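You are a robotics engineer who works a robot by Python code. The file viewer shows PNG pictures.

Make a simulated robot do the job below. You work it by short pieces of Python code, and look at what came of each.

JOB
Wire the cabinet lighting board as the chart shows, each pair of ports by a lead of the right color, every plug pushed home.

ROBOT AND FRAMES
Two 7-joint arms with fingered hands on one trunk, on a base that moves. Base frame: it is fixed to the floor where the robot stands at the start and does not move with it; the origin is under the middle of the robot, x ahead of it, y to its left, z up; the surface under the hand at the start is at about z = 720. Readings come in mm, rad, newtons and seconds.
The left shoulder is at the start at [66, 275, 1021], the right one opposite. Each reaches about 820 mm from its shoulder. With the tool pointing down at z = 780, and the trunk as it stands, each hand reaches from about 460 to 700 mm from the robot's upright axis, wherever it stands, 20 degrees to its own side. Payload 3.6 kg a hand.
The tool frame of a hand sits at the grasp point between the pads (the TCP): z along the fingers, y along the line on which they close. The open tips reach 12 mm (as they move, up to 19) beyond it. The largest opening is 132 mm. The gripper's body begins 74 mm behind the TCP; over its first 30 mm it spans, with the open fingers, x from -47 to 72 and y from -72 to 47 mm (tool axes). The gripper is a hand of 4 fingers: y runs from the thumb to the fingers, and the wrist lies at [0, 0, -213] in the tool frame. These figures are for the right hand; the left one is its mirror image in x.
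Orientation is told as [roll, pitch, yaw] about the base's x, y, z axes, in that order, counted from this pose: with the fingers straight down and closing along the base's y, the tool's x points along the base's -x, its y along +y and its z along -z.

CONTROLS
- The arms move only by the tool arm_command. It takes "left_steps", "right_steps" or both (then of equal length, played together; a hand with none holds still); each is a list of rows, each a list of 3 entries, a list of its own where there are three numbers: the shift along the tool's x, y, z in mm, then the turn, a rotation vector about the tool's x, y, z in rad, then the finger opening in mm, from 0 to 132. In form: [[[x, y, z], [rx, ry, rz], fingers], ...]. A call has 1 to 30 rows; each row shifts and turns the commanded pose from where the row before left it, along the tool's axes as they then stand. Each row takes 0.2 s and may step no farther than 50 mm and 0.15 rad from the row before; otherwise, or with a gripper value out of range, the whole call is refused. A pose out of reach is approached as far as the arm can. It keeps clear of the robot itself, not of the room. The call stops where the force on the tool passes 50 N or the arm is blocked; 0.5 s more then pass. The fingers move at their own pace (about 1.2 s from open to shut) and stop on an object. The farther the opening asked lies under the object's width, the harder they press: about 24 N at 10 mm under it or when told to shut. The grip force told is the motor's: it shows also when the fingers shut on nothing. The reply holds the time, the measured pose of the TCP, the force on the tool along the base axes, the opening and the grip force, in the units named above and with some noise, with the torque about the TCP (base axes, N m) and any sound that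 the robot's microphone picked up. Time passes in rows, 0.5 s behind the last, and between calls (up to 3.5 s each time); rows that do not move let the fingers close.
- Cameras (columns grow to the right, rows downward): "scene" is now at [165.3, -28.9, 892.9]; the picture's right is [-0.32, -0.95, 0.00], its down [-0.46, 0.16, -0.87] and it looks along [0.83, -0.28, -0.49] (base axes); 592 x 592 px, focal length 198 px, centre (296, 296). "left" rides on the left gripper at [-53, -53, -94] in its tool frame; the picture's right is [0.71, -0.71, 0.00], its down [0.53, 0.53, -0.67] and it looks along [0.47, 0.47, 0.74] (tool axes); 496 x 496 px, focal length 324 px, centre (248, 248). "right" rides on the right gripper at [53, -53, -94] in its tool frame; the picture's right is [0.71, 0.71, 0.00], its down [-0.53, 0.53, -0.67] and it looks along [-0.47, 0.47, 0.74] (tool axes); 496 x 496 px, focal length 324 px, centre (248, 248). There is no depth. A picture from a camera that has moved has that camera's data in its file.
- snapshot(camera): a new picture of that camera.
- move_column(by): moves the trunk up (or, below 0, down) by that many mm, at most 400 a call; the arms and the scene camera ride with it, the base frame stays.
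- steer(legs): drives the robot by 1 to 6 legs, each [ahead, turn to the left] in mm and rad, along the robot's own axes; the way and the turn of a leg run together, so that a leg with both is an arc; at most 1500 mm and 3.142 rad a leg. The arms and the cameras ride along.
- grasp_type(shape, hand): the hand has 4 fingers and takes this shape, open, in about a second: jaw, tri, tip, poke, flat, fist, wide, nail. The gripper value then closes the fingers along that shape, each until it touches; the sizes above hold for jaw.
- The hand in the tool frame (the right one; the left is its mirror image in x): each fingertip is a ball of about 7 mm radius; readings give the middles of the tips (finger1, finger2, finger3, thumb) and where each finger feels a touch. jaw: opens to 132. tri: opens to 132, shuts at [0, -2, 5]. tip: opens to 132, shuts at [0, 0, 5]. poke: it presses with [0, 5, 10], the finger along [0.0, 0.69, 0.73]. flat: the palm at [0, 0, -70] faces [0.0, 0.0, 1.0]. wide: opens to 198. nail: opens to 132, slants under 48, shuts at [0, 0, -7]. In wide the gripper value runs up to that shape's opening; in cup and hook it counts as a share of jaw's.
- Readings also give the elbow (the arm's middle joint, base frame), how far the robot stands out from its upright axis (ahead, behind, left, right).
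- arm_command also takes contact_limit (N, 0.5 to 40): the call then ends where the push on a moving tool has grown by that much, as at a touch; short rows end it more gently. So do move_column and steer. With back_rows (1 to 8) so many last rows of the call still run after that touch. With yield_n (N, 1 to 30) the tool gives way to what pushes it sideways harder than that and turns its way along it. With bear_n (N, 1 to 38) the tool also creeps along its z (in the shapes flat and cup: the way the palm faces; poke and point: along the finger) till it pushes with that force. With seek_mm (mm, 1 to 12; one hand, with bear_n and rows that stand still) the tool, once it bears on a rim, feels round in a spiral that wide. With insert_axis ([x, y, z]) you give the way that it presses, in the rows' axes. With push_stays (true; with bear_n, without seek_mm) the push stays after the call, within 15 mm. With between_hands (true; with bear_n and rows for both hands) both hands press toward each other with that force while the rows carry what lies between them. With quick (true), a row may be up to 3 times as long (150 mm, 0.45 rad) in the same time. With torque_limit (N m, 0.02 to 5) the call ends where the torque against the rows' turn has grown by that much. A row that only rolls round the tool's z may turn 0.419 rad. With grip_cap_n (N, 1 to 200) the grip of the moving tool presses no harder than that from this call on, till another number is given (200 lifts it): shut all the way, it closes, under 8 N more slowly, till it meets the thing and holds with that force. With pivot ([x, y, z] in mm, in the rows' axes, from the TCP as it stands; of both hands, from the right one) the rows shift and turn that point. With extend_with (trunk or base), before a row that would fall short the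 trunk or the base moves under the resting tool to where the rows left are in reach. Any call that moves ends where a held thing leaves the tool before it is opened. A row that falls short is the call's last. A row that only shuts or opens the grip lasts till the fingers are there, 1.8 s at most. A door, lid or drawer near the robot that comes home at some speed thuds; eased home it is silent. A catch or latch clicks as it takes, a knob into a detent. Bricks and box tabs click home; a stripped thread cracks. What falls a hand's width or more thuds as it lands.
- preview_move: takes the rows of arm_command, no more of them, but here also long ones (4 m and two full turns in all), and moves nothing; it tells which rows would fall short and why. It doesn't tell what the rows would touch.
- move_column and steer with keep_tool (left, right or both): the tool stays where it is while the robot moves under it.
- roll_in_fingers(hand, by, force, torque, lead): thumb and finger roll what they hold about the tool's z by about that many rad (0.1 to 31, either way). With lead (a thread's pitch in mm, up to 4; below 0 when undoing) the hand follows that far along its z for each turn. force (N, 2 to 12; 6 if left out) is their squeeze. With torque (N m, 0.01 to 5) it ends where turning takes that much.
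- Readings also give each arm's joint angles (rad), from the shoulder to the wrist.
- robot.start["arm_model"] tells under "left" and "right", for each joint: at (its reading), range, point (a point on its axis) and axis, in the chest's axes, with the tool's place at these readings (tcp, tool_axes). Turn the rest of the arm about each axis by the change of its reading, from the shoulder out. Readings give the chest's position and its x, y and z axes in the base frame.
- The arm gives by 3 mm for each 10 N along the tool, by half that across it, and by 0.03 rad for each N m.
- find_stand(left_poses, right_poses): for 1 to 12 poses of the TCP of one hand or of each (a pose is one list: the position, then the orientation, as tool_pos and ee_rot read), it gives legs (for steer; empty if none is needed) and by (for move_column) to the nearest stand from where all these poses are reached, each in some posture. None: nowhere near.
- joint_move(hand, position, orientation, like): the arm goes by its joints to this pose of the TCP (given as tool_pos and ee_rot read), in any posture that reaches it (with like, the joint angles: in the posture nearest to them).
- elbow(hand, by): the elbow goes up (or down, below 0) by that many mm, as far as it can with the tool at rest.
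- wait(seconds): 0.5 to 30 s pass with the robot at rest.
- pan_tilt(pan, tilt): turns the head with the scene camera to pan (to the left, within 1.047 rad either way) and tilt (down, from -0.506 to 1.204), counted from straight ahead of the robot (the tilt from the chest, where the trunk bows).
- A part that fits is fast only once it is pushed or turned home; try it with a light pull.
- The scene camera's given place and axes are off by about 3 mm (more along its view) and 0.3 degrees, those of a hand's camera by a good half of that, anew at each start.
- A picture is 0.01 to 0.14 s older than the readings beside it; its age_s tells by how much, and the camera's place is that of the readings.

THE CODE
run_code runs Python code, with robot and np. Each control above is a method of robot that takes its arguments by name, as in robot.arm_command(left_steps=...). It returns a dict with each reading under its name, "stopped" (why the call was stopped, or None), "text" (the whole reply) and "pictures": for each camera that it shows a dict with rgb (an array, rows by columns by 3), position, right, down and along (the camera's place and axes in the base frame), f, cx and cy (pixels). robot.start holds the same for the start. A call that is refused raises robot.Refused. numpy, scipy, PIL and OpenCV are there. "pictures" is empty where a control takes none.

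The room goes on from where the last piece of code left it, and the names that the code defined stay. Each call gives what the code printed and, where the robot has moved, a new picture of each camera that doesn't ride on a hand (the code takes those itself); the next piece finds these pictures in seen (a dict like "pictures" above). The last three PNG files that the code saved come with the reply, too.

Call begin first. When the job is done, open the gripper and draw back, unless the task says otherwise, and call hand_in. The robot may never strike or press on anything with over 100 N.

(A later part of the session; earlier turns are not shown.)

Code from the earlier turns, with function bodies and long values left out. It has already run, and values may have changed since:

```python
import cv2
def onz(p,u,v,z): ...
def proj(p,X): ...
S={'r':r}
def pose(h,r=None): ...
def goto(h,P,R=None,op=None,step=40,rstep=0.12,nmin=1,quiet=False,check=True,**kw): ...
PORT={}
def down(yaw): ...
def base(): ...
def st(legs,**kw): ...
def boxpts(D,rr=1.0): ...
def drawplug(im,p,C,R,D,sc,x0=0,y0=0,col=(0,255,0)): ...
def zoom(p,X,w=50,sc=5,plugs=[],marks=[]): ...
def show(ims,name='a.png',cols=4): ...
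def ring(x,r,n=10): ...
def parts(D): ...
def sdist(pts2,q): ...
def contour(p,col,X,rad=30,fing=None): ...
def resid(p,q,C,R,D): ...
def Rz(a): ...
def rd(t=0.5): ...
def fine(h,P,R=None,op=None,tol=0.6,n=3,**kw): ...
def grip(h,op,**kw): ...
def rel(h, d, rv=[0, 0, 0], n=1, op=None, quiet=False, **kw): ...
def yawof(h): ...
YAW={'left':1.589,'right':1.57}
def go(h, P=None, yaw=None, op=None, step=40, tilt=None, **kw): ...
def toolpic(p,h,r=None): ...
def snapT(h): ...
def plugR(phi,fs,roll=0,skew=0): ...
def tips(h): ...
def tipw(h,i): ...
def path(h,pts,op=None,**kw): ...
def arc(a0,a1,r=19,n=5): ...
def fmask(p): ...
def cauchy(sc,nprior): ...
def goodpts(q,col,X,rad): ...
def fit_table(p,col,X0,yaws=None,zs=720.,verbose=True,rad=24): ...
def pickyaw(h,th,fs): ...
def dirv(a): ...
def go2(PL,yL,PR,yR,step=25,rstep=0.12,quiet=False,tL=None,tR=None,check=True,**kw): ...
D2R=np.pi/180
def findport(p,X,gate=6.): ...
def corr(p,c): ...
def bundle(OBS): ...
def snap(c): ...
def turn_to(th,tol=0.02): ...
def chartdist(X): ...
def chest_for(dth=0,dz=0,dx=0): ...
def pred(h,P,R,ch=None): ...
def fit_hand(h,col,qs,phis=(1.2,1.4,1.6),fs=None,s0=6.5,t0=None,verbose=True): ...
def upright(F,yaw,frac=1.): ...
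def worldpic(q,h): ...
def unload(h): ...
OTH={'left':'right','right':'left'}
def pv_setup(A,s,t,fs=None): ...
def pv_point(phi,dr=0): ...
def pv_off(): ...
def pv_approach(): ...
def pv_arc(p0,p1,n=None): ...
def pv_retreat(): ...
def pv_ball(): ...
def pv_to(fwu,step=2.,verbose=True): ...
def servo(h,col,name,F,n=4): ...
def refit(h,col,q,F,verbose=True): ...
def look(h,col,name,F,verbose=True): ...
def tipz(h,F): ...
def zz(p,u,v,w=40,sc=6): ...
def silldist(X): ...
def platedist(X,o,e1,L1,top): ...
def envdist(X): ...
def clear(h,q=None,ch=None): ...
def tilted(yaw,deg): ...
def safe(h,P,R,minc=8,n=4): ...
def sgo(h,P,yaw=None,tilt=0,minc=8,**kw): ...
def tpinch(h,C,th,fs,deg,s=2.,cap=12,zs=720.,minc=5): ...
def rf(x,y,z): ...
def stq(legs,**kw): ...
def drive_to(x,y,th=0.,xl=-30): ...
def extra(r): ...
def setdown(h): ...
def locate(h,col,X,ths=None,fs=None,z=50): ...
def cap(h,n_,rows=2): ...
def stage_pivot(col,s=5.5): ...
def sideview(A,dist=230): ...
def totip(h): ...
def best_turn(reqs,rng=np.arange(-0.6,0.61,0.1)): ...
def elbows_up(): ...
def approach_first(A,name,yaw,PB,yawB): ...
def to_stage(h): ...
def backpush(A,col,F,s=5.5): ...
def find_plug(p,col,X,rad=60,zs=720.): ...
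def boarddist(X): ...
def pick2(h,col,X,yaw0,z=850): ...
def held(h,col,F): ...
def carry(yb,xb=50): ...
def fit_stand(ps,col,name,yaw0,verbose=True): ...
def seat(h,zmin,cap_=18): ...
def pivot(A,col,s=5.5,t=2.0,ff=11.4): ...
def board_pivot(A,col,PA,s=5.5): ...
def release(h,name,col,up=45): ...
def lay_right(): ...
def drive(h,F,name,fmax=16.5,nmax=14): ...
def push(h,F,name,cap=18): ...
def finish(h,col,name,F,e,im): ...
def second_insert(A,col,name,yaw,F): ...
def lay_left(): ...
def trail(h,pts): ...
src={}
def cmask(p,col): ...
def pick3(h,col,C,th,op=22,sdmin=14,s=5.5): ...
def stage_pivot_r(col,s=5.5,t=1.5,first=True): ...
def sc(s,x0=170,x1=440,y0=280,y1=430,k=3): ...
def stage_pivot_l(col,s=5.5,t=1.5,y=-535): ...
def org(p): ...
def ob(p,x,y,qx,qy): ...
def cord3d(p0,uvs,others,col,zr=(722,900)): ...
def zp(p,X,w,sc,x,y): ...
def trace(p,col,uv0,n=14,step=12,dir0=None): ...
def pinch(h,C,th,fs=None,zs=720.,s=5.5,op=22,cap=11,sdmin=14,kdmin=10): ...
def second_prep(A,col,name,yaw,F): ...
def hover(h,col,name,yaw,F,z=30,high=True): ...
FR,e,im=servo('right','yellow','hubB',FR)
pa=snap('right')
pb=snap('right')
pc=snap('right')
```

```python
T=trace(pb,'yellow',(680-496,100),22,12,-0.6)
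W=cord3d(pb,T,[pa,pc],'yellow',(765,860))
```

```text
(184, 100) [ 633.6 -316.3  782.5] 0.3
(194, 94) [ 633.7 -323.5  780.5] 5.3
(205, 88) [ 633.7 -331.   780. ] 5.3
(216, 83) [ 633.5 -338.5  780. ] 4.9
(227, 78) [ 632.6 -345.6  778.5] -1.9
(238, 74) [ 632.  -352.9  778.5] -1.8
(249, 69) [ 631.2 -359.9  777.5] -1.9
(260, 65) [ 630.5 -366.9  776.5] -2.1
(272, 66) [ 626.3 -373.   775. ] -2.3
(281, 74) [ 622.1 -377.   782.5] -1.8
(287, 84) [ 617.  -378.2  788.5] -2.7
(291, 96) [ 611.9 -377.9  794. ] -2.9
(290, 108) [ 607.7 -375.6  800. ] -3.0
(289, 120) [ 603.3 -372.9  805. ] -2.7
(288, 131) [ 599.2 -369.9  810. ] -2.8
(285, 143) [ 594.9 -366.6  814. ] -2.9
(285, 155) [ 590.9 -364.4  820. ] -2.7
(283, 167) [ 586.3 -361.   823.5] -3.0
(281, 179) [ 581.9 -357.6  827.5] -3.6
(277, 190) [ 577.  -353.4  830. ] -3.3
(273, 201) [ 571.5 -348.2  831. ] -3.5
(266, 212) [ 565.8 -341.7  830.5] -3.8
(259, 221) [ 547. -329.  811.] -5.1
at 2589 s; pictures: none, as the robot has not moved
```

```python
G=np.array([599,-370,810.])
sgo('right',[600,-365,900],100*D2R,step=12)
sgo('right',G+[0,0,60],158*D2R,step=12,op=26)
r=goto('right',G+[0,0,1],down(158*D2R),step=5,contact_limit=2,quiet=True);rd();a=snap('right')
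grip('right',0,grip_cap_n=5,n=2)
ims=[a['rgb'][:400,50:450]]
for P,y in [([592,-352,850],165),([584,-320,878],175),([582,-285,882],180),([582,-262,872],180)]:
    r=sgo('right',P,y*D2R,step=6,contact_limit=2.5);rd();print(S['r']['right_mean force'],r['stopped'])
    ims.append(snap('right')['rgb'][:400,50:450])
    if r['stopped']: break
show([ims[0],ims[1],ims[-2],ims[-1]])
```

```text
right [600.3, -366.9, 902.0] pred (127, 'hand') now (128, 'hand')
right [598.0, -369.0, 868.8] pred (111, 'fing') now (107, 'fing')
right pos [598.8, -370.2, 812.4] rot [-0.003, 0.001, 2.76] F [-1.1, -1.2, -0.5] op 0.0 gf 5.2 elb [492.7, -631.5, 1093.8] stop None
  tips [[92.0, -0.9, -6.1], [0.4, 5.2, 9.5], [-92.6, -0.2, -7.5], [-0.3, -3.8, 7.7]] None
right [592.0, -351.6, 848.0] pred (115, 'fing') now (117, 'hand')
[-0.47, -0.43, -0.04] None
right [583.4, -318.5, 880.5] pred (106, 'hand') now (102, 'fing')
[-0.14, 0.03, 0.08] None
right [582.8, -285.4, 880.1] pred (102, 'fing') now (101, 'fing')
[0.09, 0.16, 0.15] None
right [583.4, -261.5, 872.9] pred (103, 'hand') now (101, 'hand')
[0.46, -0.1, 0.2] None
at 2608 s; pictures: scene, a.png
```

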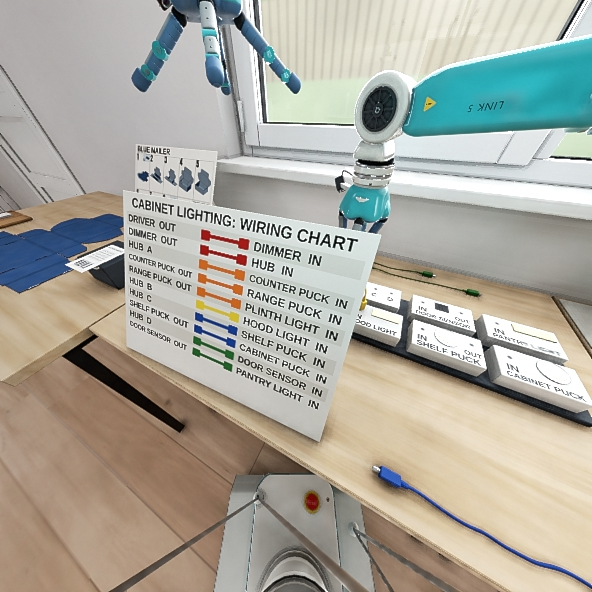

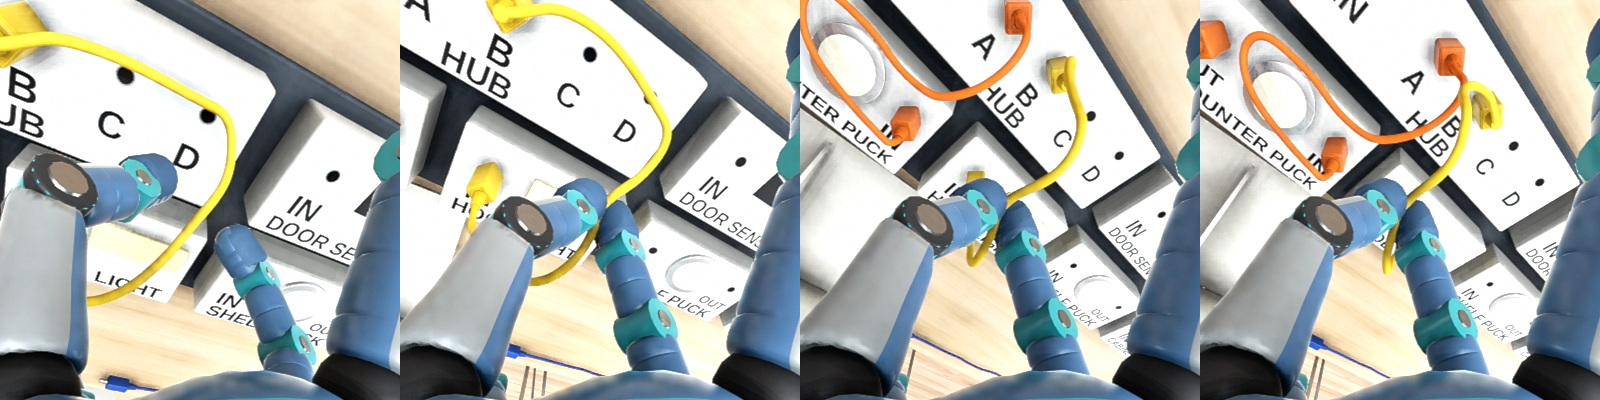

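```python
r=sgo('right',[582,-240,868],180*D2R,step=5,contact_limit=2.5)
grip('right',30,n=3)
rel('right',[0,0,70],n=7,contact_limit=3)
sgo('right',[600,-340,950],120*D2R,step=15)
sgo('right',[610,-390,930],45*D2R,step=15);rd();pa=snap('right')
sgo('right',[610,-340,930],100*D2R,step=15);rd();pb=snap('right')
show([pa['rgb'],pb['rgb']])
```

```text
right [582.8, -241.3, 867.8] pred (103, 'hand') now (100, 'hand')
right pos [582.7, -241.2, 868.3] rot [0.004, 0.003, -3.142] F [-0.4, -0.1, 0.7] op 31.0 gf 0.0 elb [491.7, -512.7, 1124.0] stop None
  tips [[95.9, -0.1, -8.9], [-0.1, 22.4, 4.8], [-96.4, 0.4, -8.2], [0.7, -22.2, 5.0]] None
right pos [580.8, -241.3, 935.3] rot [0.004, 0.003, -3.142] F [0.6, 0.4, -1.2] op 31.0 gf 0.1 elb [500.1, -519.5, 1153.3] stop None
right [598.5, -338.1, 950.9] pred (60, 'fing') now (108, 'fing')
right [610.8, -392.3, 931.8] pred (131, 'hand') now (133, 'fing')
right [610.2, -339.3, 927.5] pred (135, 'hand') now (134, 'hand')
at 2622 s; pictures: scene, a.png
```

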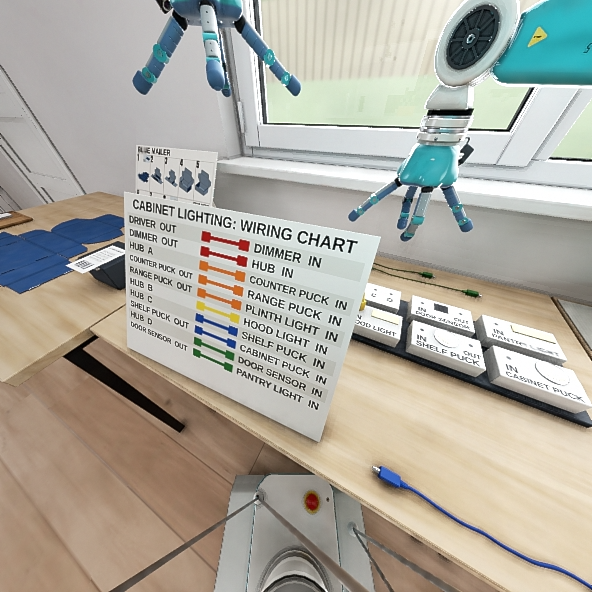

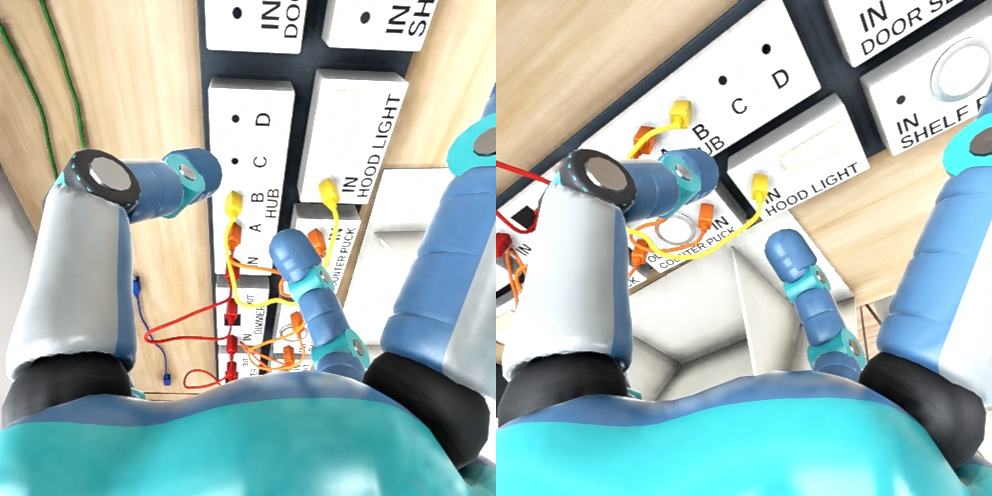

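```python
sgo('right',[560,-420,1090],45*D2R,step=20)
totip('left')
go2(rf(480,170,1130),135*D2R,rf(480,-120,1130),45*D2R,quiet=True)
elbows_up()
drive_to(-30,-545)
sgo('left',[300,-330,1130],135*D2R)
sgo('right',[300,-690,1000],90*D2R)
s=snap('scene')
C,th,im=pick2('right','blue',[266,-684],90*D2R,z=860)
p=snap('right');m=cmask(p,'blue')
show([im,p['rgb'],(p['rgb']*(0.35+0.65*m[...,None])).astype(np.uint8)])
```

```text
right [558.6, -418.0, 1090.1] pred (135, 'hand') now (168, 'fing')
elbows [184.8, 137.5, 1291.3] [510.6, -561.9, 1288.0]
base [ -26.2   -571.4     -0.009]
left [296.8, -330.3, 1125.4] pred (138, 'fing') now (167, 'fing')
right [300.4, -688.9, 999.5] pred (288, 'fing') now (296, 'fing')
right [255.6, -677.6, 861.3] pred (277, 'fing') now (276, 'fing')
found [ 269.055 -681.103  726.   ]
blue at 271.1 -684.2 dir -90.6 score 49/109
at 2657 s; pictures: scene, a.png
```

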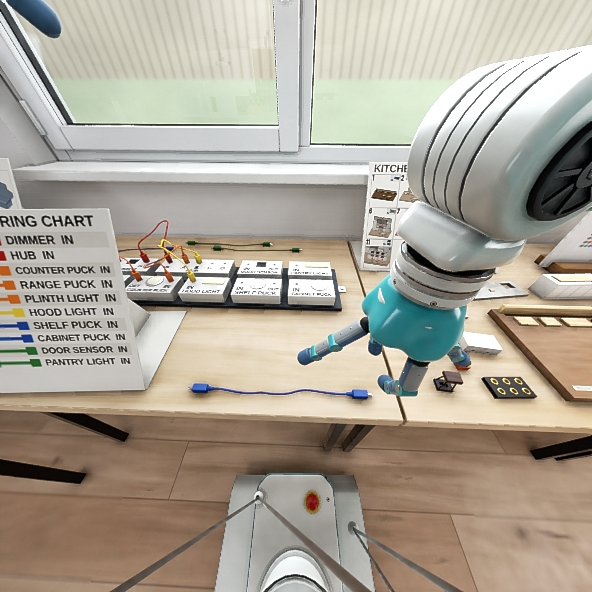

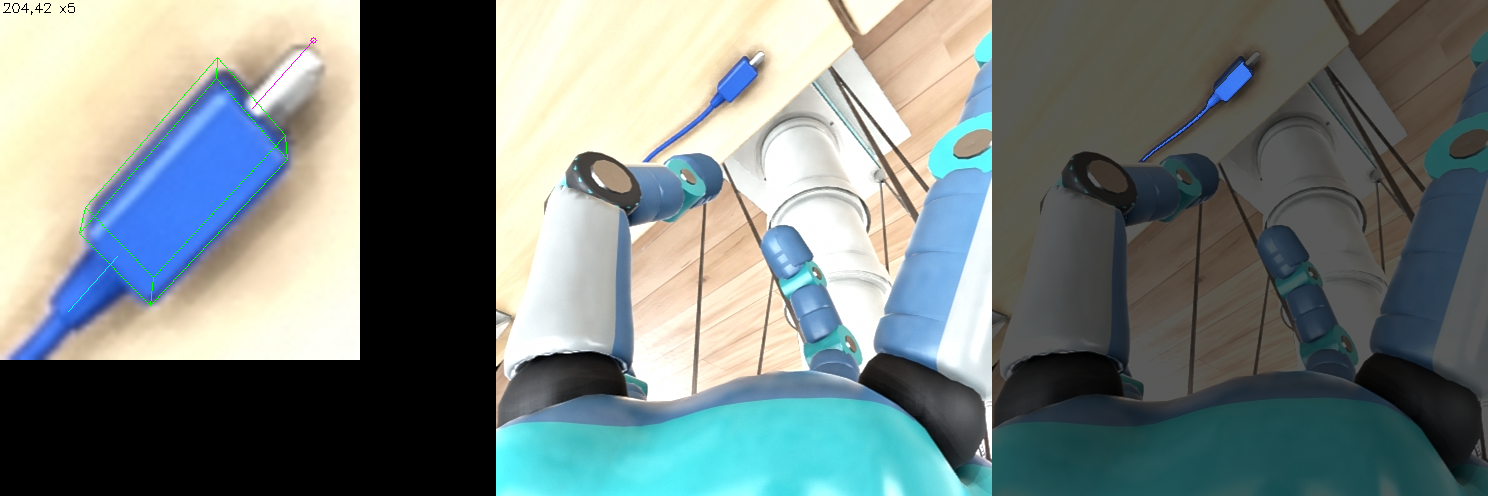

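```python
hsv=cv2.cvtColor(p['rgb'],cv2.COLOR_RGB2HSV).astype(float)
def stats(sl,name):
    h=hsv[sl];H=h[...,0]*2;Sx=h[...,1]/255;k=(H>190)&(H<260)&(Sx>0.2)
    r=p['rgb'][sl].astype(float)[k]
    print(name,k.sum(),'H',np.percentile(H[k],[2,20,50,80,98]),'S',np.percentile(Sx[k],[2,20,50,80,98]).round(2),'V',np.percentile(h[...,2][k],[2,50,98]),'G/B',np.percentile(r[:,1]/r[:,2],[2,20,50,80,98]).round(2))
stats(np.s_[50:115,210:270],'plug');stats(np.s_[155:220,140:228],'thumb');stats(np.s_[225:270,265:315],'f2');stats(np.s_[180:340,385:490],'spare')
row=82;print([(tuple(p['rgb'][row,u])) for u in range(224,234)]);print(hsv[row,224:234]*[2,1/255,1])
```

```text
plug 1205 H [218. 220. 220. 224. 236.] S [0.25 0.56 0.74 0.75 0.8 ] V [130. 238. 255.] G/B [0.45 0.49 0.51 0.58 0.77]
thumb 3320 H [194. 210. 210. 212. 216.] S [0.24 0.36 0.45 0.49 0.54] V [100. 149. 212.] G/B [0.72 0.75 0.77 0.82 0.91]
f2 1712 H [198. 210. 210. 210. 212.] S [0.24 0.39 0.46 0.48 0.51] V [133.22 204.   255.  ] G/B [0.74 0.75 0.77 0.81 0.92]
spare 9831 H [208. 208. 210. 210. 212.] S [0.28 0.43 0.45 0.47 0.49] V [177. 228. 245.] G/B [0.76 0.77 0.78 0.79 0.86]
[(np.uint8(84), np.uint8(101), np.uint8(168)), (np.uint8(80), np.uint8(109), np.uint8(196)), (np.uint8(72), np.uint8(111), np.uint8(209)), (np.uint8(91), np.uint8(138), np.uint8(239)), (np.uint8(117), np.uint8(168), np.uint8(255)), (np.uint8(115), np.uint8(167), np.uint8(255)), (np.uint8(81), np.uint8(135), np.uint8(243)), (np.uint8(60), np.uint8(117), np.uint8(230)), (np.uint8(60), np.uint8(120), np.uint8(236)), (np.uint8(59), np.uint8(119), np.uint8(238))]
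[[228.      0.498 168.   ]
 [224.      0.592 196.   ]
 [222.      0.655 209.   ]
 [220.      0.62  239.   ]
 [218.      0.541 255.   ]
 [218.      0.549 255.   ]
 [220.      0.667 243.   ]
 [220.      0.737 230.   ]
 [220.      0.745 236.   ]
 [220.      0.753 238.   ]]
at 2657 s; pictures: none, as the robot has not moved
```

```python
def hsvf(rgb):
    hsv=cv2.cvtColor(rgb.astype(np.float32)/255,cv2.COLOR_RGB2HSV);return hsv[...,0],hsv[...,1],hsv[...,2]*255
BH=[216.5]
def cmask(p,col):
    H,Sx,V=hsvf(p['rgb'])
    if col=='red': return ((H<12)|(H>340))&(((Sx>0.55)&(V>50))|((Sx>0.38)&(V>170)))
    if col=='orange': return (H>12)&(((H<36)&(Sx>0.62)&(V>80))|((H<32)&(Sx>0.42)&(V>205))|((H<46)&(Sx>0.48)&(V>235)))
    if col=='yellow': return (H<70)&(((H>37)&(Sx>0.56)&(V>70))|((H>44)&(Sx>0.48)&(V>90))|((H>50)&(Sx>0.36)&(V>205)))
    if col=='green': return (H>85)&(H<155)&(Sx>0.3)&(V>30)
    if col=='blue': return (H<260)&(V>35)&(((H>BH[0]+3)&(Sx>0.3)&(V>70))|((H>BH[0])&(Sx>0.5))|((H>212)&(Sx>0.66)))
def fmask(p):
    H,Sx,V=hsvf(p['rgb'])
    return (H>165)&(H<232)&(Sx>0.2)&(Sx<0.68)&~cmask(p,'blue')
C,th=fit_table(p,'blue',C);m=cmask(p,'blue')
show([zoom(p,C,36,5,[(C,Rz(th))]),(p['rgb']*(0.35+0.65*m[...,None])).astype(np.uint8)])
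print(pred('right',[C[0],C[1]+5,732],down(90*D2R)))
```

```text
blue at 270.3 -683.7 dir -92.5 score 106/161
((262, 'fing'), 0.0, 1.82)
at 2657 s; pictures: a.png
```

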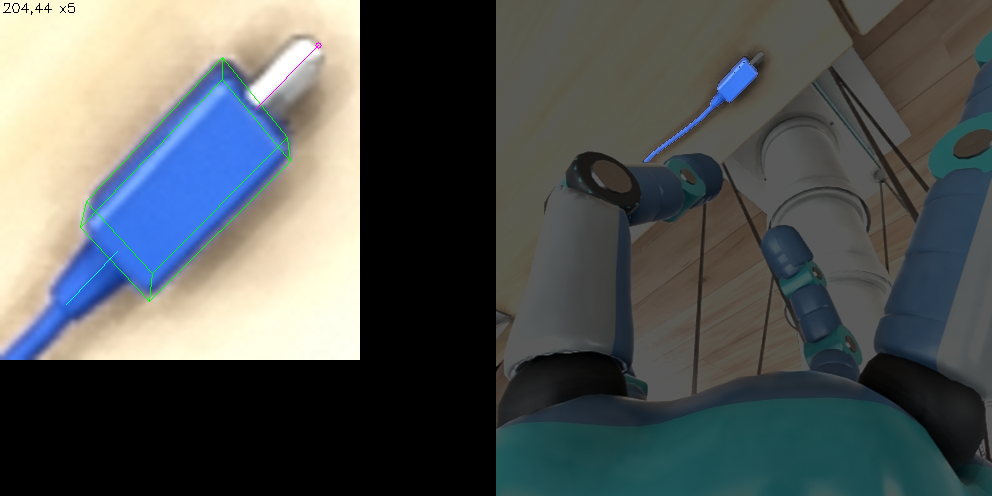

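```python
FR,ims=pick3('right','blue',C,th,s=5)
sgo('right',[330,-690,805],85*D2R,step=8)
sgo('right',[375,-725,808],75*D2R,step=6)
a=snap('scene')
sgo('right',[350,-685,770],80*D2R,step=8)
setdown('right')
b=snap('scene')
show(ims+[sc(b)])
```

```text
right [270.8, -680.5, 859.8] pred (272, 'fing') now (273, 'fing')
right [271.0, -678.1, 774.4] pred (264, 'fing') now (263, 'fing')
blue at 268.7 -683.1 dir -92.2 score 121/159
right pos [270.3, -677.0, 733.1] rot [0.004, -0.003, 1.536] F [0.0, 0.5, 2.6] op 22.3 gf 0.1 elb [255.5, -948.3, 1052.2] stop stopped in row 7 (right hand): the force on the tool changed by as much as was asked; the commanded pose now lies on the row's line, as far along as the tool got
down [270.3, -677.0, 733.1] target [ 268.8 -678.2  730. ] [None, [0.8, 16.4, 12.4], None, [1.1, -18.7, 12.8]]
right pos [269.7, -677.7, 732.4] rot [0.004, -0.003, 1.536] F [1.2, 0.1, 0.6] op 11.1 gf 2.4 elb [258.4, -948.0, 1051.7] stop None
  tips [[87.9, 0.2, -3.4], [0.0, 11.8, 5.1], [-89.4, 0.6, -3.2], [-0.2, -12.1, 4.2]] [None, [-0.1, 6.3, 4.4], None, [-0.1, -7.5, 6.1]]
 tip z 727.6 Fz 0.7
 tip z 727.2 Fz 1.3
right pos [270.6, -679.3, 732.5] rot [0.004, -0.003, 1.536] F [-0.5, 0.5, 0.1] op 12.0 gf 10.7 elb [257.6, -946.4, 1051.1] stop None
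  tips [[84.8, -0.1, -1.3], [-0.2, 11.0, 3.6], [-85.6, 0.7, 1.0], [0.3, -9.9, 3.8]] [None, [-0.3, 7.5, 3.3], None, [-0.4, -5.7, 4.6]]
right phi 3.9 s 6.3 w 0.1 t 1.1 roll -1.9 skew 3.0 score 107/218 mid [0.  0.5 3.7] axis [0.996 0.052 0.069] tip [29.2  2.2  6.8]
right [328.5, -688.7, 807.4] pred (281, 'fing') now (288, 'fing')
right [374.8, -725.0, 805.9] pred (254, 'fing') now (254, 'fing')
right [349.8, -686.9, 770.9] pred (257, 'cam') now (256, 'cam')
right pos [351.3, -685.1, 731.5] rot [0.001, -0.004, 1.397] F [1.1, -1.1, 2.4] op 11.9 gf 10.9 elb [265.8, -938.2, 1059.9] stop stopped in row 20 (right hand): the force on the tool changed by as much as was asked; the commanded pose now lies on the row's line, as far along as the tool got
right pos [349.7, -686.7, 730.4] rot [0.002, -0.004, 1.399] F [0.5, 0.4, -0.7] op 28.2 gf 0.0 elb [265.8, -938.2, 1059.9] stop None
  tips [[90.6, 0.1, -4.6], [-0.4, 9.7, -1.1], [-90.5, 0.4, -3.9], [-0.4, -13.0, 1.2]] [None, [0.0, 4.8, -0.1], None, [0.2, -7.6, 0.8]]
at 2685 s; pictures: scene, b.png
```

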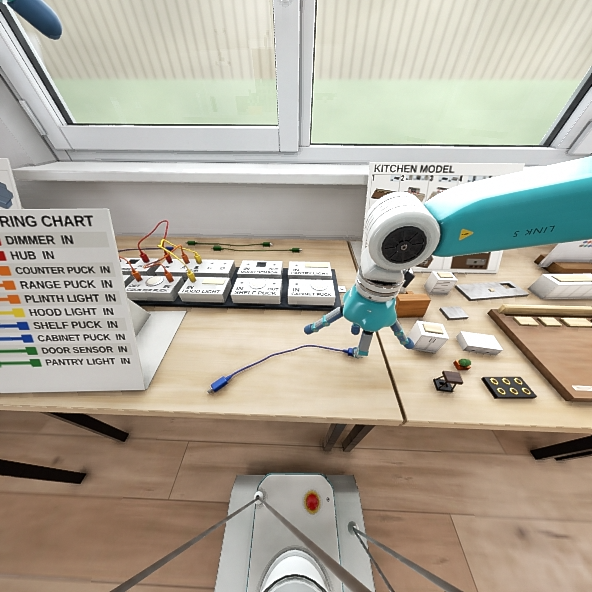

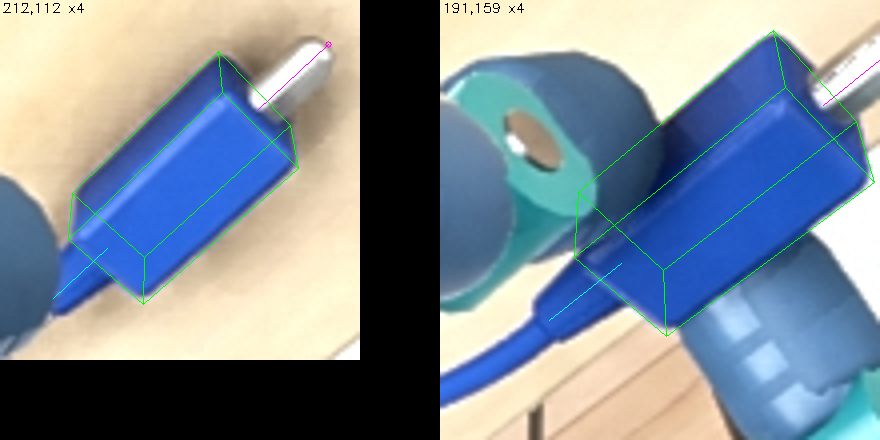

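```python
sgo('right',[330,-720,900],60*D2R,step=20)
sgo('right',[270,-760,1080],45*D2R)
s=snap('scene');X=onz(s,218,384,726);print(X)
sgo('left',[290,-450,1000],135*D2R)
C,th,im=pick2('left','blue',X,135*D2R,z=860)
p=snap('left');m=cmask(p,'blue')
show([im,p['rgb'],(p['rgb']*(0.35+0.65*m[...,None])).astype(np.uint8)])
hsv=cv2.cvtColor(p['rgb'],cv2.COLOR_RGB2HSV).astype(float)
u,v=proj(p,C).astype(int)
stats(np.s_[v-25:v+25,u-25:u+25],'plug');stats(np.s_[155:220,268:356],'thumb');stats(np.s_[235:280,180:230],'f2');stats(np.s_[180:340,5:110],'spare')
```

```text
right [331.3, -720.2, 900.2] pred (278, 'fing') now (316, 'fing')
right [269.9, -761.5, 1082.5] pred (333, 'fing') now (399, 'fing')
[ 283.373 -431.686  726.   ]
left [287.5, -446.8, 996.7] pred (141, 'fing') now (155, 'fing')
left [274.6, -438.1, 861.4] pred (106, 'cam') now (107, 'cam')
found [ 287.385 -434.728  726.   ]
blue at 287.0 -434.2 dir 130.3 score 105/157
plug 994 H [220. 220. 222. 224. 234.] S [0.3  0.61 0.69 0.71 0.85] V [ 64.86 191.   220.  ] G/B [0.41 0.51 0.53 0.56 0.74]
thumb 2515 H [196. 212. 212. 214. 222.] S [0.23 0.41 0.47 0.54 0.7 ] V [ 64.28  98.   159.72] G/B [0.54 0.72 0.74 0.78 0.89]
f2 1670 H [208. 210. 212. 212. 216.] S [0.27 0.42 0.51 0.55 0.62] V [ 53. 110. 208.] G/B [0.69 0.71 0.73 0.78 0.87]
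spare 7610 H [210. 210. 212. 212. 214.] S [0.28 0.45 0.48 0.5  0.53] V [109. 134. 147.] G/B [0.73 0.74 0.75 0.77 0.85]
at 2693 s; pictures: scene, a.png
```

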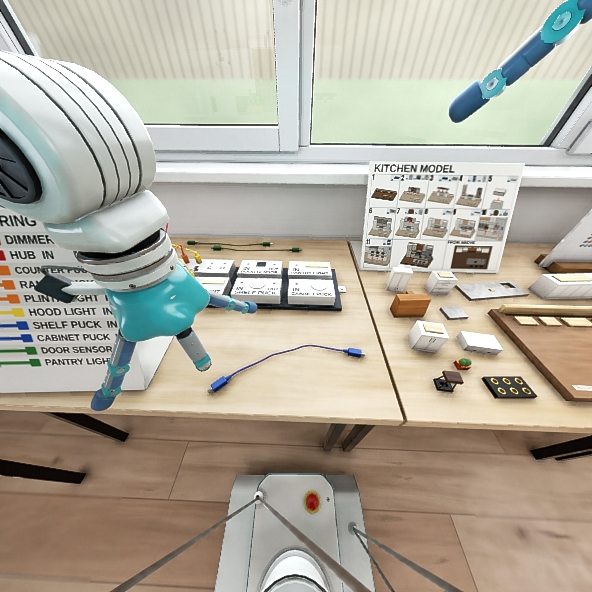

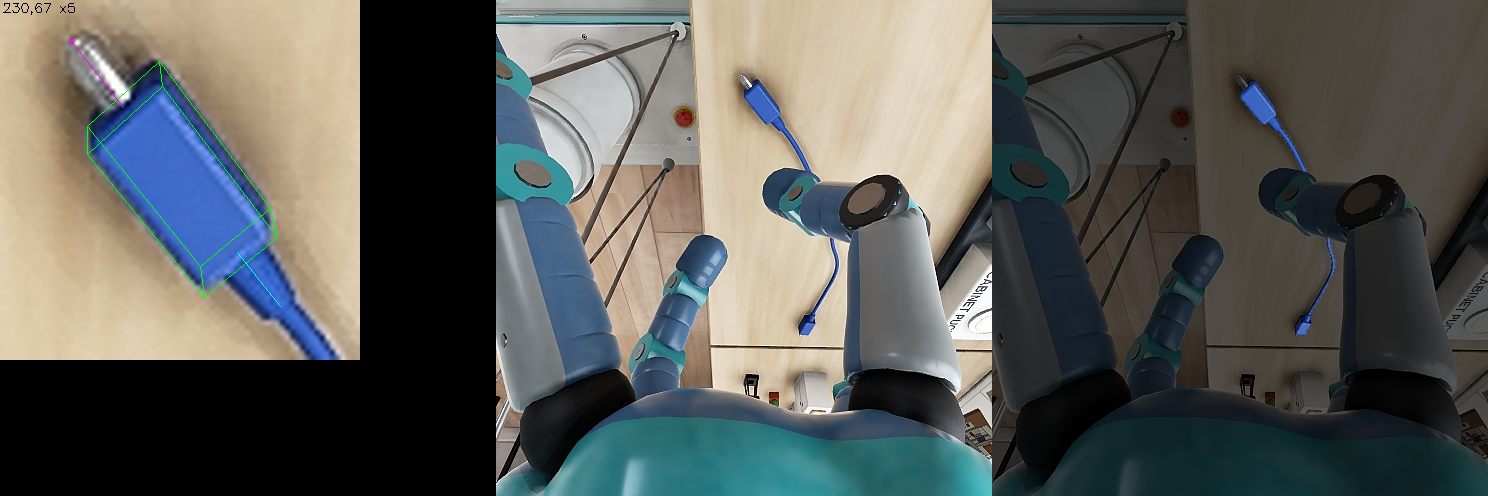

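```python
FL,ims=pick3('left','blue',C,th,s=5.2)
FL,ims2=stage_pivot_l('blue',FL['x'][1],1.0,y=-520)
show(ims+ims2);print(FL['phi']/D2R,FL['score'])
```

```text
left [290.6, -438.5, 861.7] pred (88, 'cam') now (90, 'cam')
left [289.5, -438.1, 772.7] pred (50, 'cam') now (52, 'cam')
blue at 287.8 -433.5 dir 129.6 score 111/131
left pos [290.0, -438.1, 731.3] rot [-0.006, 0.004, 2.258] F [0.7, -0.5, 2.3] op 21.6 gf 0.0 elb [268.5, -179.4, 1075.6] stop stopped in row 7 (left hand): the force on the tool changed by as much as was asked; the commanded pose now lies on the row's line, as far along as the tool got
down [290.0, -438.1, 731.3] target [ 291.1 -437.5  730. ] [None, [-1.9, 16.2, 13.4], None, [-1.4, -18.8, 13.4]]
left pos [289.8, -438.0, 731.7] rot [-0.006, 0.004, 2.26] F [0.0, 1.0, 2.6] op 7.9 gf 2.4 elb [268.5, -179.4, 1075.6] stop None
  tips [[-91.4, -0.2, -4.4], [0.2, 11.9, 4.7], [92.4, 0.4, -7.3], [0.2, -11.2, 5.9]] [None, [0.3, 7.6, 6.2], None, [0.9, -8.1, 8.8]]
 tip z 726.4 Fz 3.3
left pos [289.9, -438.0, 731.2] rot [-0.006, 0.004, 2.26] F [0.2, -0.7, 1.2] op 8.7 gf 11.1 elb [268.5, -179.4, 1075.6] stop None
  tips [[-80.5, 0.4, 2.4], [0.0, 11.3, 5.1], [84.6, -0.1, 0.3], [0.3, -9.9, 5.2]] [None, [0.8, 7.0, 5.3], None, [0.1, -6.9, 5.3]]
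left phi 3.8 s 3.1 w 0.4 t -1.2 roll 4.0 skew 2.6 score 90/218 mid [0.2 0.7 5.2] axis [-0.997  0.046  0.067] tip [-25.8   2.4   8.1]
left [349.6, -477.0, 815.8] pred (51, 'cam') now (66, 'cam')
left [364.4, -518.9, 830.0] pred (83, 'cam') now (94, 'fore')
right [270.3, -713.3, 1080.9] pred (354, 'fing') now (352, 'fing')
right [260.4, -686.1, 908.9] pred (302, 'fing') now (303, 'fing')
start ball [11.7 -1.2 17.6] clear (95, 'fore') (196, 'fing')
end ball [12.   1.3 -9.7] op 6.2
left phi 79.1 s 1.5 w -0.0 t -2.3 roll -4.5 skew -5.9 score 77/142 mid [-0.3  0.3  4.3] axis [-0.188 -0.103  0.977] tip [-2.6 -2.4 28.6]
79.12446106087226 76.5456800140035
at 2733 s; pictures: scene, b.png, a.png
```

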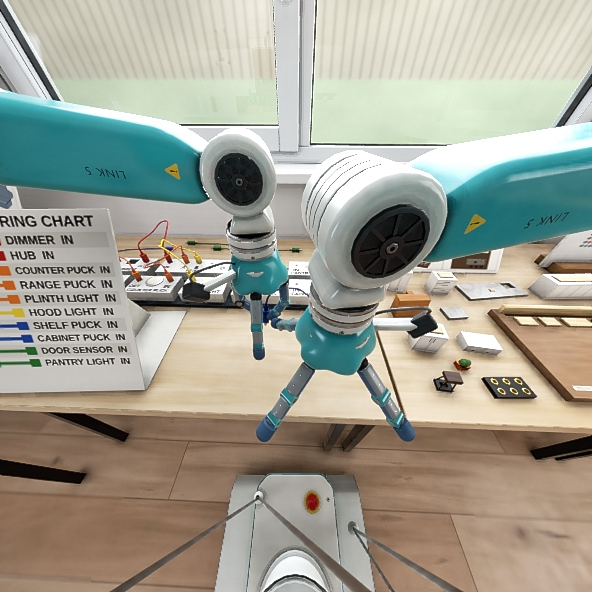

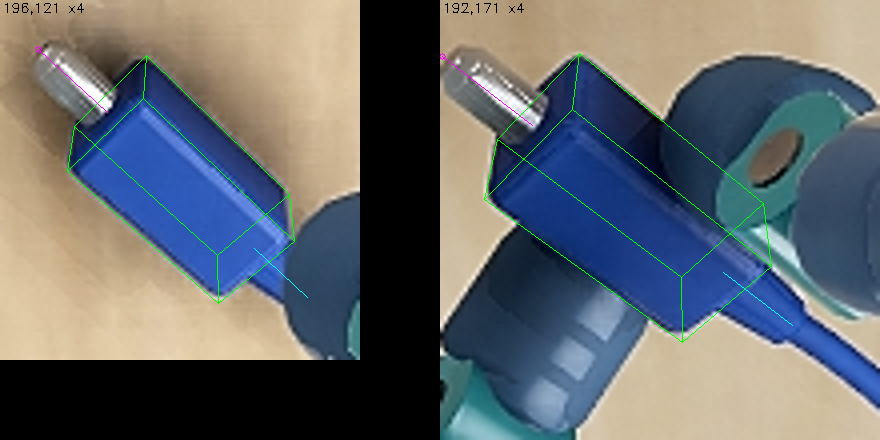

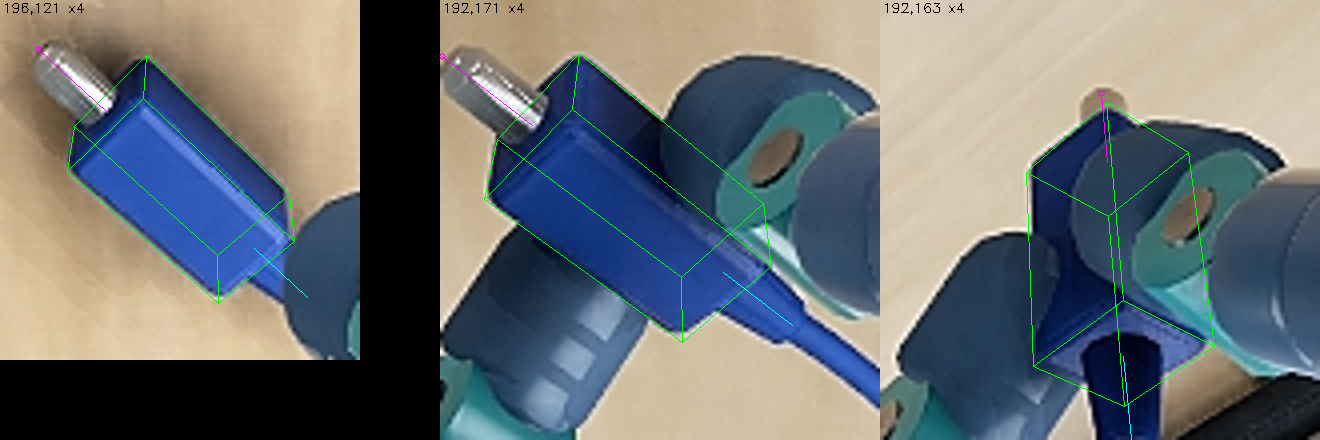

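```python
sgo('right',[265,-700,930],45*D2R,step=20)
sgo('left',[362,-520,815],135*D2R,step=10)
sgo('left',[358,-520,785],135*D2R,step=10)
C,th,im=pick2('right','blue',[350,-690],72*D2R,z=860)
show([im,snap('right')['rgb']])
```

```text
right [266.5, -700.6, 930.1] pred (242, 'fing') now (312, 'fing')
left [363.1, -519.1, 817.0] pred (94, 'fore') now (96, 'fore')
left [357.4, -520.1, 784.1] pred (87, 'fore') now (88, 'fore')
right [335.9, -684.8, 860.0] pred (275, 'fing') now (273, 'fing')
found [ 379.116 -683.166  726.   ]
blue at 378.7 -683.8 dir -125.6 score 113/165
at 2744 s; pictures: scene, a.png
```

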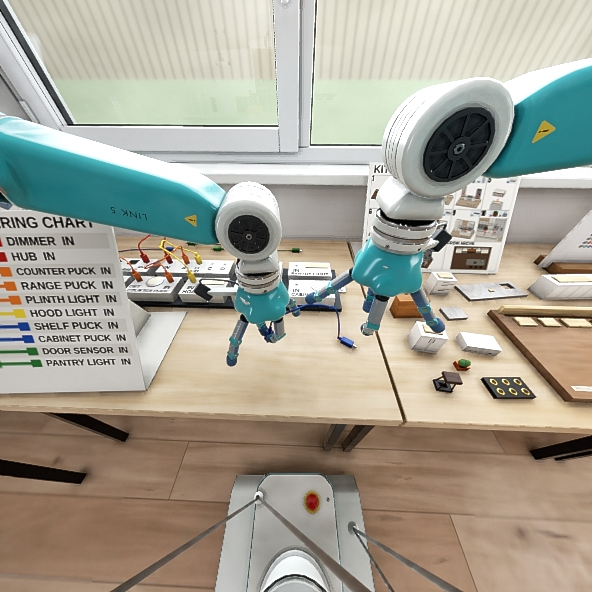

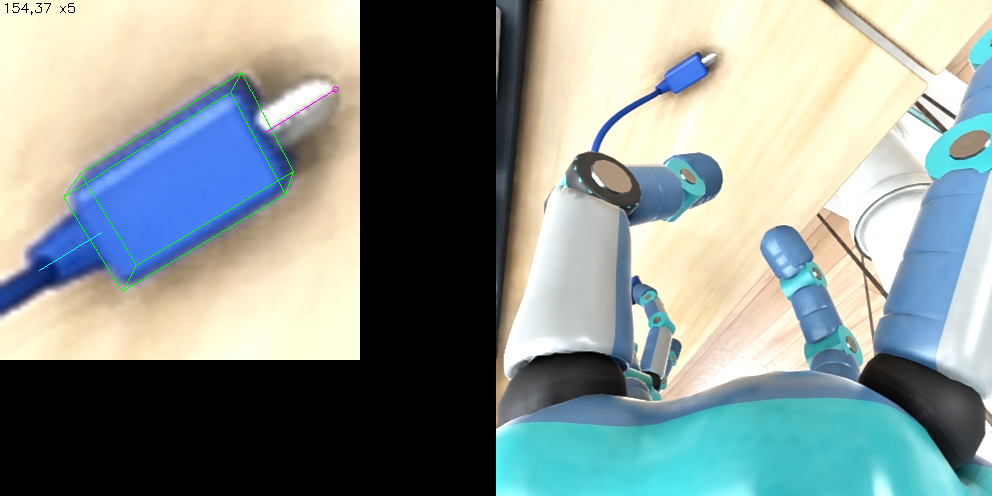

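```python
pl=snap('left');s=snap('scene')
show([pl['rgb'],sc(s,210,380,270,380,5)])
```

```text
at 2744 s; pictures: a.png
```

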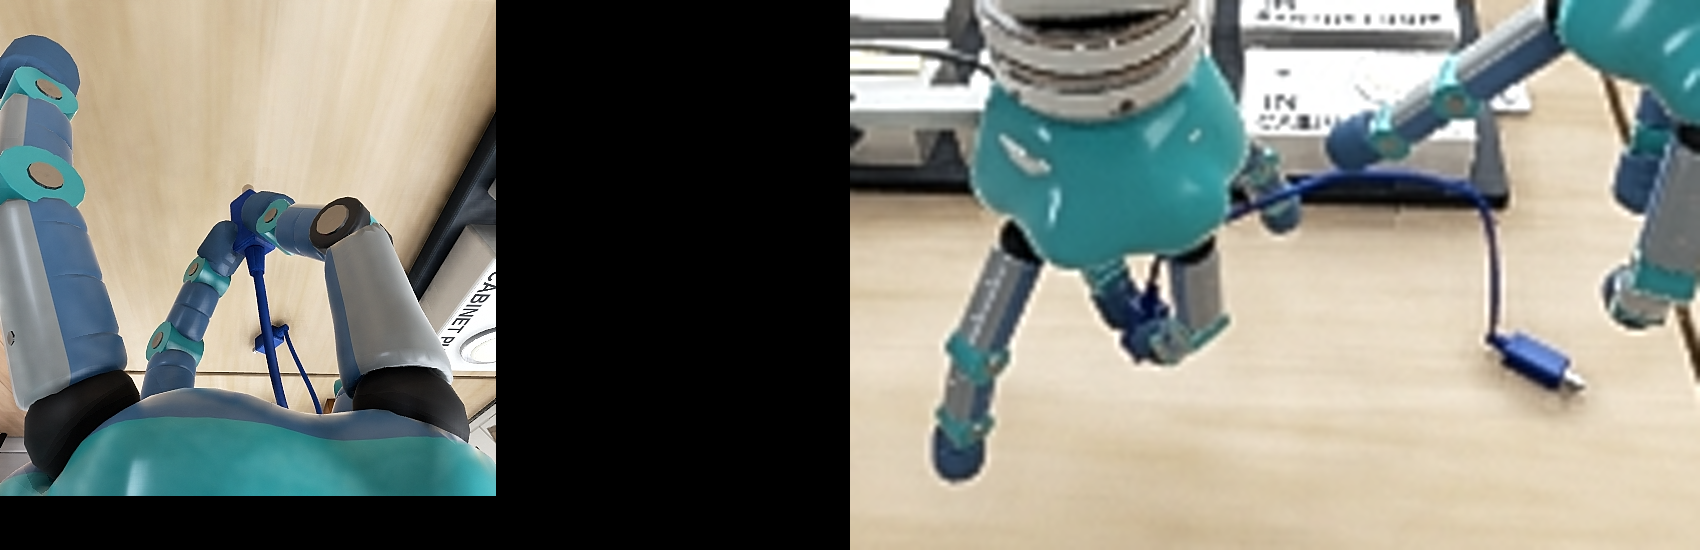

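```python
sgo('left',[322,-522,783],135*D2R,step=6);rd()
C,th,im=locate('right','blue',C,[th,th+0.4])
FR,ims=pick3('right','blue',C,th,s=5)
FL=held('left','blue',FL)
s=snap('scene');show(ims+[sc(s,210,420,260,380,4)])
```

```text
left [322.1, -521.1, 781.7] pred (89, 'fore') now (96, 'fore')
blue at 378.7 -683.9 dir -125.4 score 114/179
right [382.3, -680.5, 857.6] pred (271, 'fing') now (272, 'fing')
right [381.8, -678.0, 776.6] pred (242, 'fing') now (243, 'fing')
blue at 376.9 -683.2 dir -125.5 score 128/208
right pos [379.3, -679.5, 731.7] rot [0.0, 0.001, 0.953] F [-1.4, -0.9, 2.4] op 23.0 gf 0.1 elb [274.5, -920.4, 1063.5] stop stopped in row 8 (right hand): the force on the tool changed by as much as was asked; the commanded pose now lies on the row's line, as far along as the tool got
down [379.3, -679.5, 731.7] target [ 379.8 -679.2  730. ] [None, [-0.9, 16.3, 12.9], None, None]
right pos [380.5, -680.2, 732.8] rot [-0.002, 0.003, 0.953] F [-0.4, 0.2, 1.8] op 10.8 gf 2.2 elb [274.1, -920.0, 1061.6] stop None
  tips [[91.6, -0.2, -4.7], [0.4, 11.6, 4.7], [-91.8, -0.4, -6.2], [0.5, -10.6, 4.8]] [None, [-0.5, 6.4, 4.9], None, [0.0, -8.7, 8.5]]
 tip z 728.1 Fz 1.5
 tip z 728.0 Fz 4.3
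right pos [381.1, -678.7, 732.1] rot [-0.001, 0.003, 0.953] F [1.2, -1.3, 3.8] op 11.5 gf 10.7 elb [274.1, -920.0, 1061.6] stop None
  tips [[81.6, 0.3, 0.6], [0.2, 10.5, 4.0], [-79.2, -0.1, 2.0], [-0.6, -10.2, 4.2]] [None, [-0.5, 6.9, 5.3], None, [0.1, -6.9, 6.1]]
right phi 3.1 s 4.8 w 0.7 t 1.1 roll -3.8 skew 1.6 score 103/223 mid [-0.2  0.2  4.1] axis [0.998 0.028 0.054] tip [27.5  1.7  6.7]
left refit phi 77.2 s 2.5 t -3.2 skew -6.3 score 84 (was 77) tip [-2.8 -2.9 29.7]
at 2762 s; pictures: scene, b.png
```

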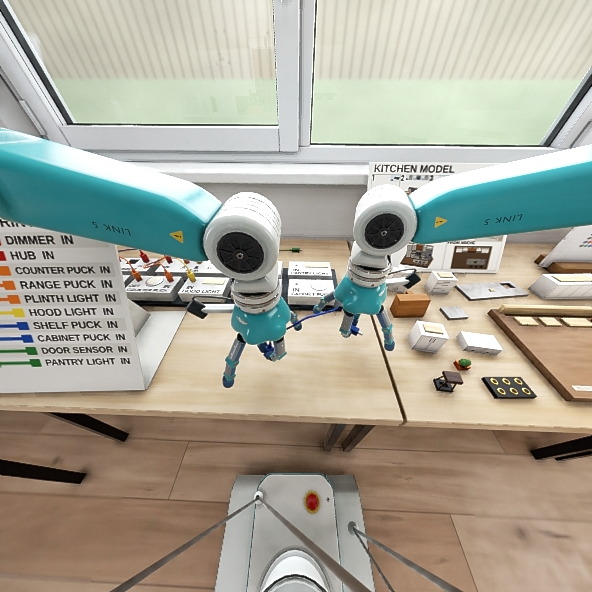

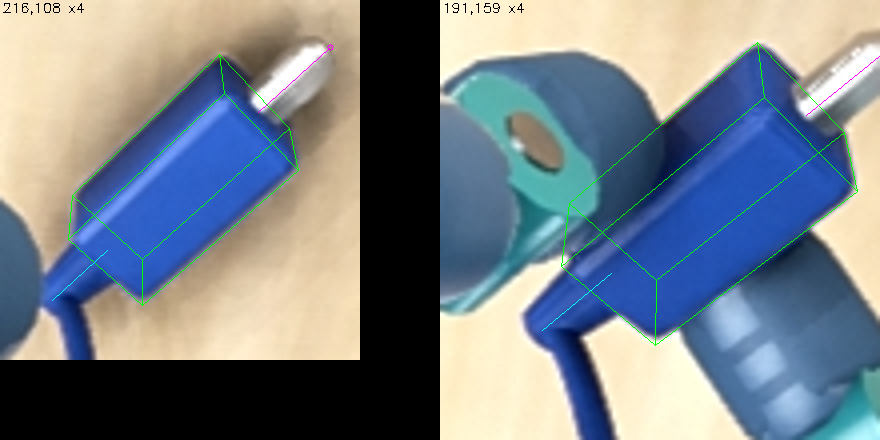

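```python
def both():
    r=S['r'];assert r['left_opening']>2 and r['right_opening']>2 and not r['stopped'],('lost',r['left_opening'],r['right_opening'],r['stopped'])
def raise2():
    Pl,Pr=pose('left')[0],pose('right')[0];ym=(Pl[1]+Pr[1])/2
    go2([Pl[0],Pl[1],830],None,[Pr[0],Pr[1],840],None,quiet=True,step=15);both()
    go2([420,ym+82,900],135*D2R,[420,ym-82,915],45*D2R,quiet=True,step=15);both()
    return ym
ym=raise2()
print(pose('left')[0],pose('right')[0],S['r']['left_mean force'] if 'left_mean force' in S['r'] else '')
stq([[50,0]]);both();print(base())
Ri=upright(FL,135*D2R);Pi=PORT['hubC']-Ri@FL['tip']-[0,0,14]
for d in (-0.2,-0.1,0,0.1,0.2,0.3):
    ch=chest_for(d);print(d,pred('left',Pi,Ri,ch),pred('right',[600,-490,850],down(45*D2R),ch))
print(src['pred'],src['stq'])
```

```text
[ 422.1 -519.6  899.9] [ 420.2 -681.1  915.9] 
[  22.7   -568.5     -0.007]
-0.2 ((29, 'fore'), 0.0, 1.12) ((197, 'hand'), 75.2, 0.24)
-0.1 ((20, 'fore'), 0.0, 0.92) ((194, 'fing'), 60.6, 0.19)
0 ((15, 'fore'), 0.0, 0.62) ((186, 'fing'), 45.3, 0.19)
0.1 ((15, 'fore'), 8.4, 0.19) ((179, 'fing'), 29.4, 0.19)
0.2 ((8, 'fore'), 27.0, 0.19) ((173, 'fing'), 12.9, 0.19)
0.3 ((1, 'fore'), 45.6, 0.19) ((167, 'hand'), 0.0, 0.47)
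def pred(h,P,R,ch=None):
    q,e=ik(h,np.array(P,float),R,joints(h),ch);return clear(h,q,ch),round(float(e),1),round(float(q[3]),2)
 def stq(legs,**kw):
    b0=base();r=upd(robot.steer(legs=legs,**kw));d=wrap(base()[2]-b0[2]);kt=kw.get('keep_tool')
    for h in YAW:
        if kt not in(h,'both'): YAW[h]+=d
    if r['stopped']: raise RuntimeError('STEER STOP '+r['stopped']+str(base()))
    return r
at 2767 s; pictures: scene
```

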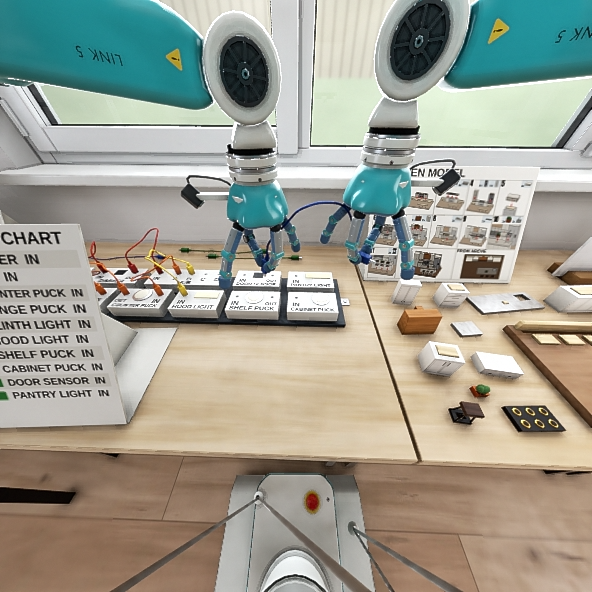

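```python
def carry2(yb,xb=50):
    go2(rf(470,82,1120),135*D2R,rf(470,-82,1135),45*D2R,quiet=True,step=20);both()
    elbows_up();both()
    drive_to(xb,yb);both()
def approach2(A,name,yaw,PB,yawB,zA=130):
    B=OTH[A];H=PORT[name];PA=H+[0,0,zA];PB=np.array(PB,float)
    P={A:PA,B:PB};Y={A:yaw,B:yawB}
    go2([580,P['left'][1],1080],Y['left'],[570,P['right'][1],1090],Y['right'],quiet=True,step=20);both()
    best_turn([(A,H+[0,0,12],down(yaw)),(B,PB,down(yawB))]);both()
    for h in P: safe(h,P[h],down(Y[h]))
    go2(P['left'],Y['left'],P['right'],Y['right'],quiet=True,step=20);both();print(clear('left'),clear('right'))
carry2(-415)
approach2('left','hubC',135*D2R,[605,-488,860],45*D2R)
FL=held('left','blue',FL)
p,q=snapT('left');s=snap('scene')
show([zoom(q,[0,0,10],55,4,[(FL['C'],FL['R'])]),p['rgb'],snap('right')['rgb']])
```

```text
elbows [367.7, -234.1, 1276.9] [364.9, -902.4, 1287.5]
base [  48.1   -402.2      0.008]
turn -0.1 [((38, 'fore'), 0.0, 0.57), ((160, 'fing'), 0.0, 0.67)]
base [  48.5   -392.1     -0.092] (121, 'fing') (230, 'fing')
(112, 'upper') (162, 'fing')
left refit phi 76.0 s 2.5 t -4.0 skew -5.4 score 81 (was 84) tip [-2.6 -2.6 29.8]
at 2793 s; pictures: scene, a.png
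```

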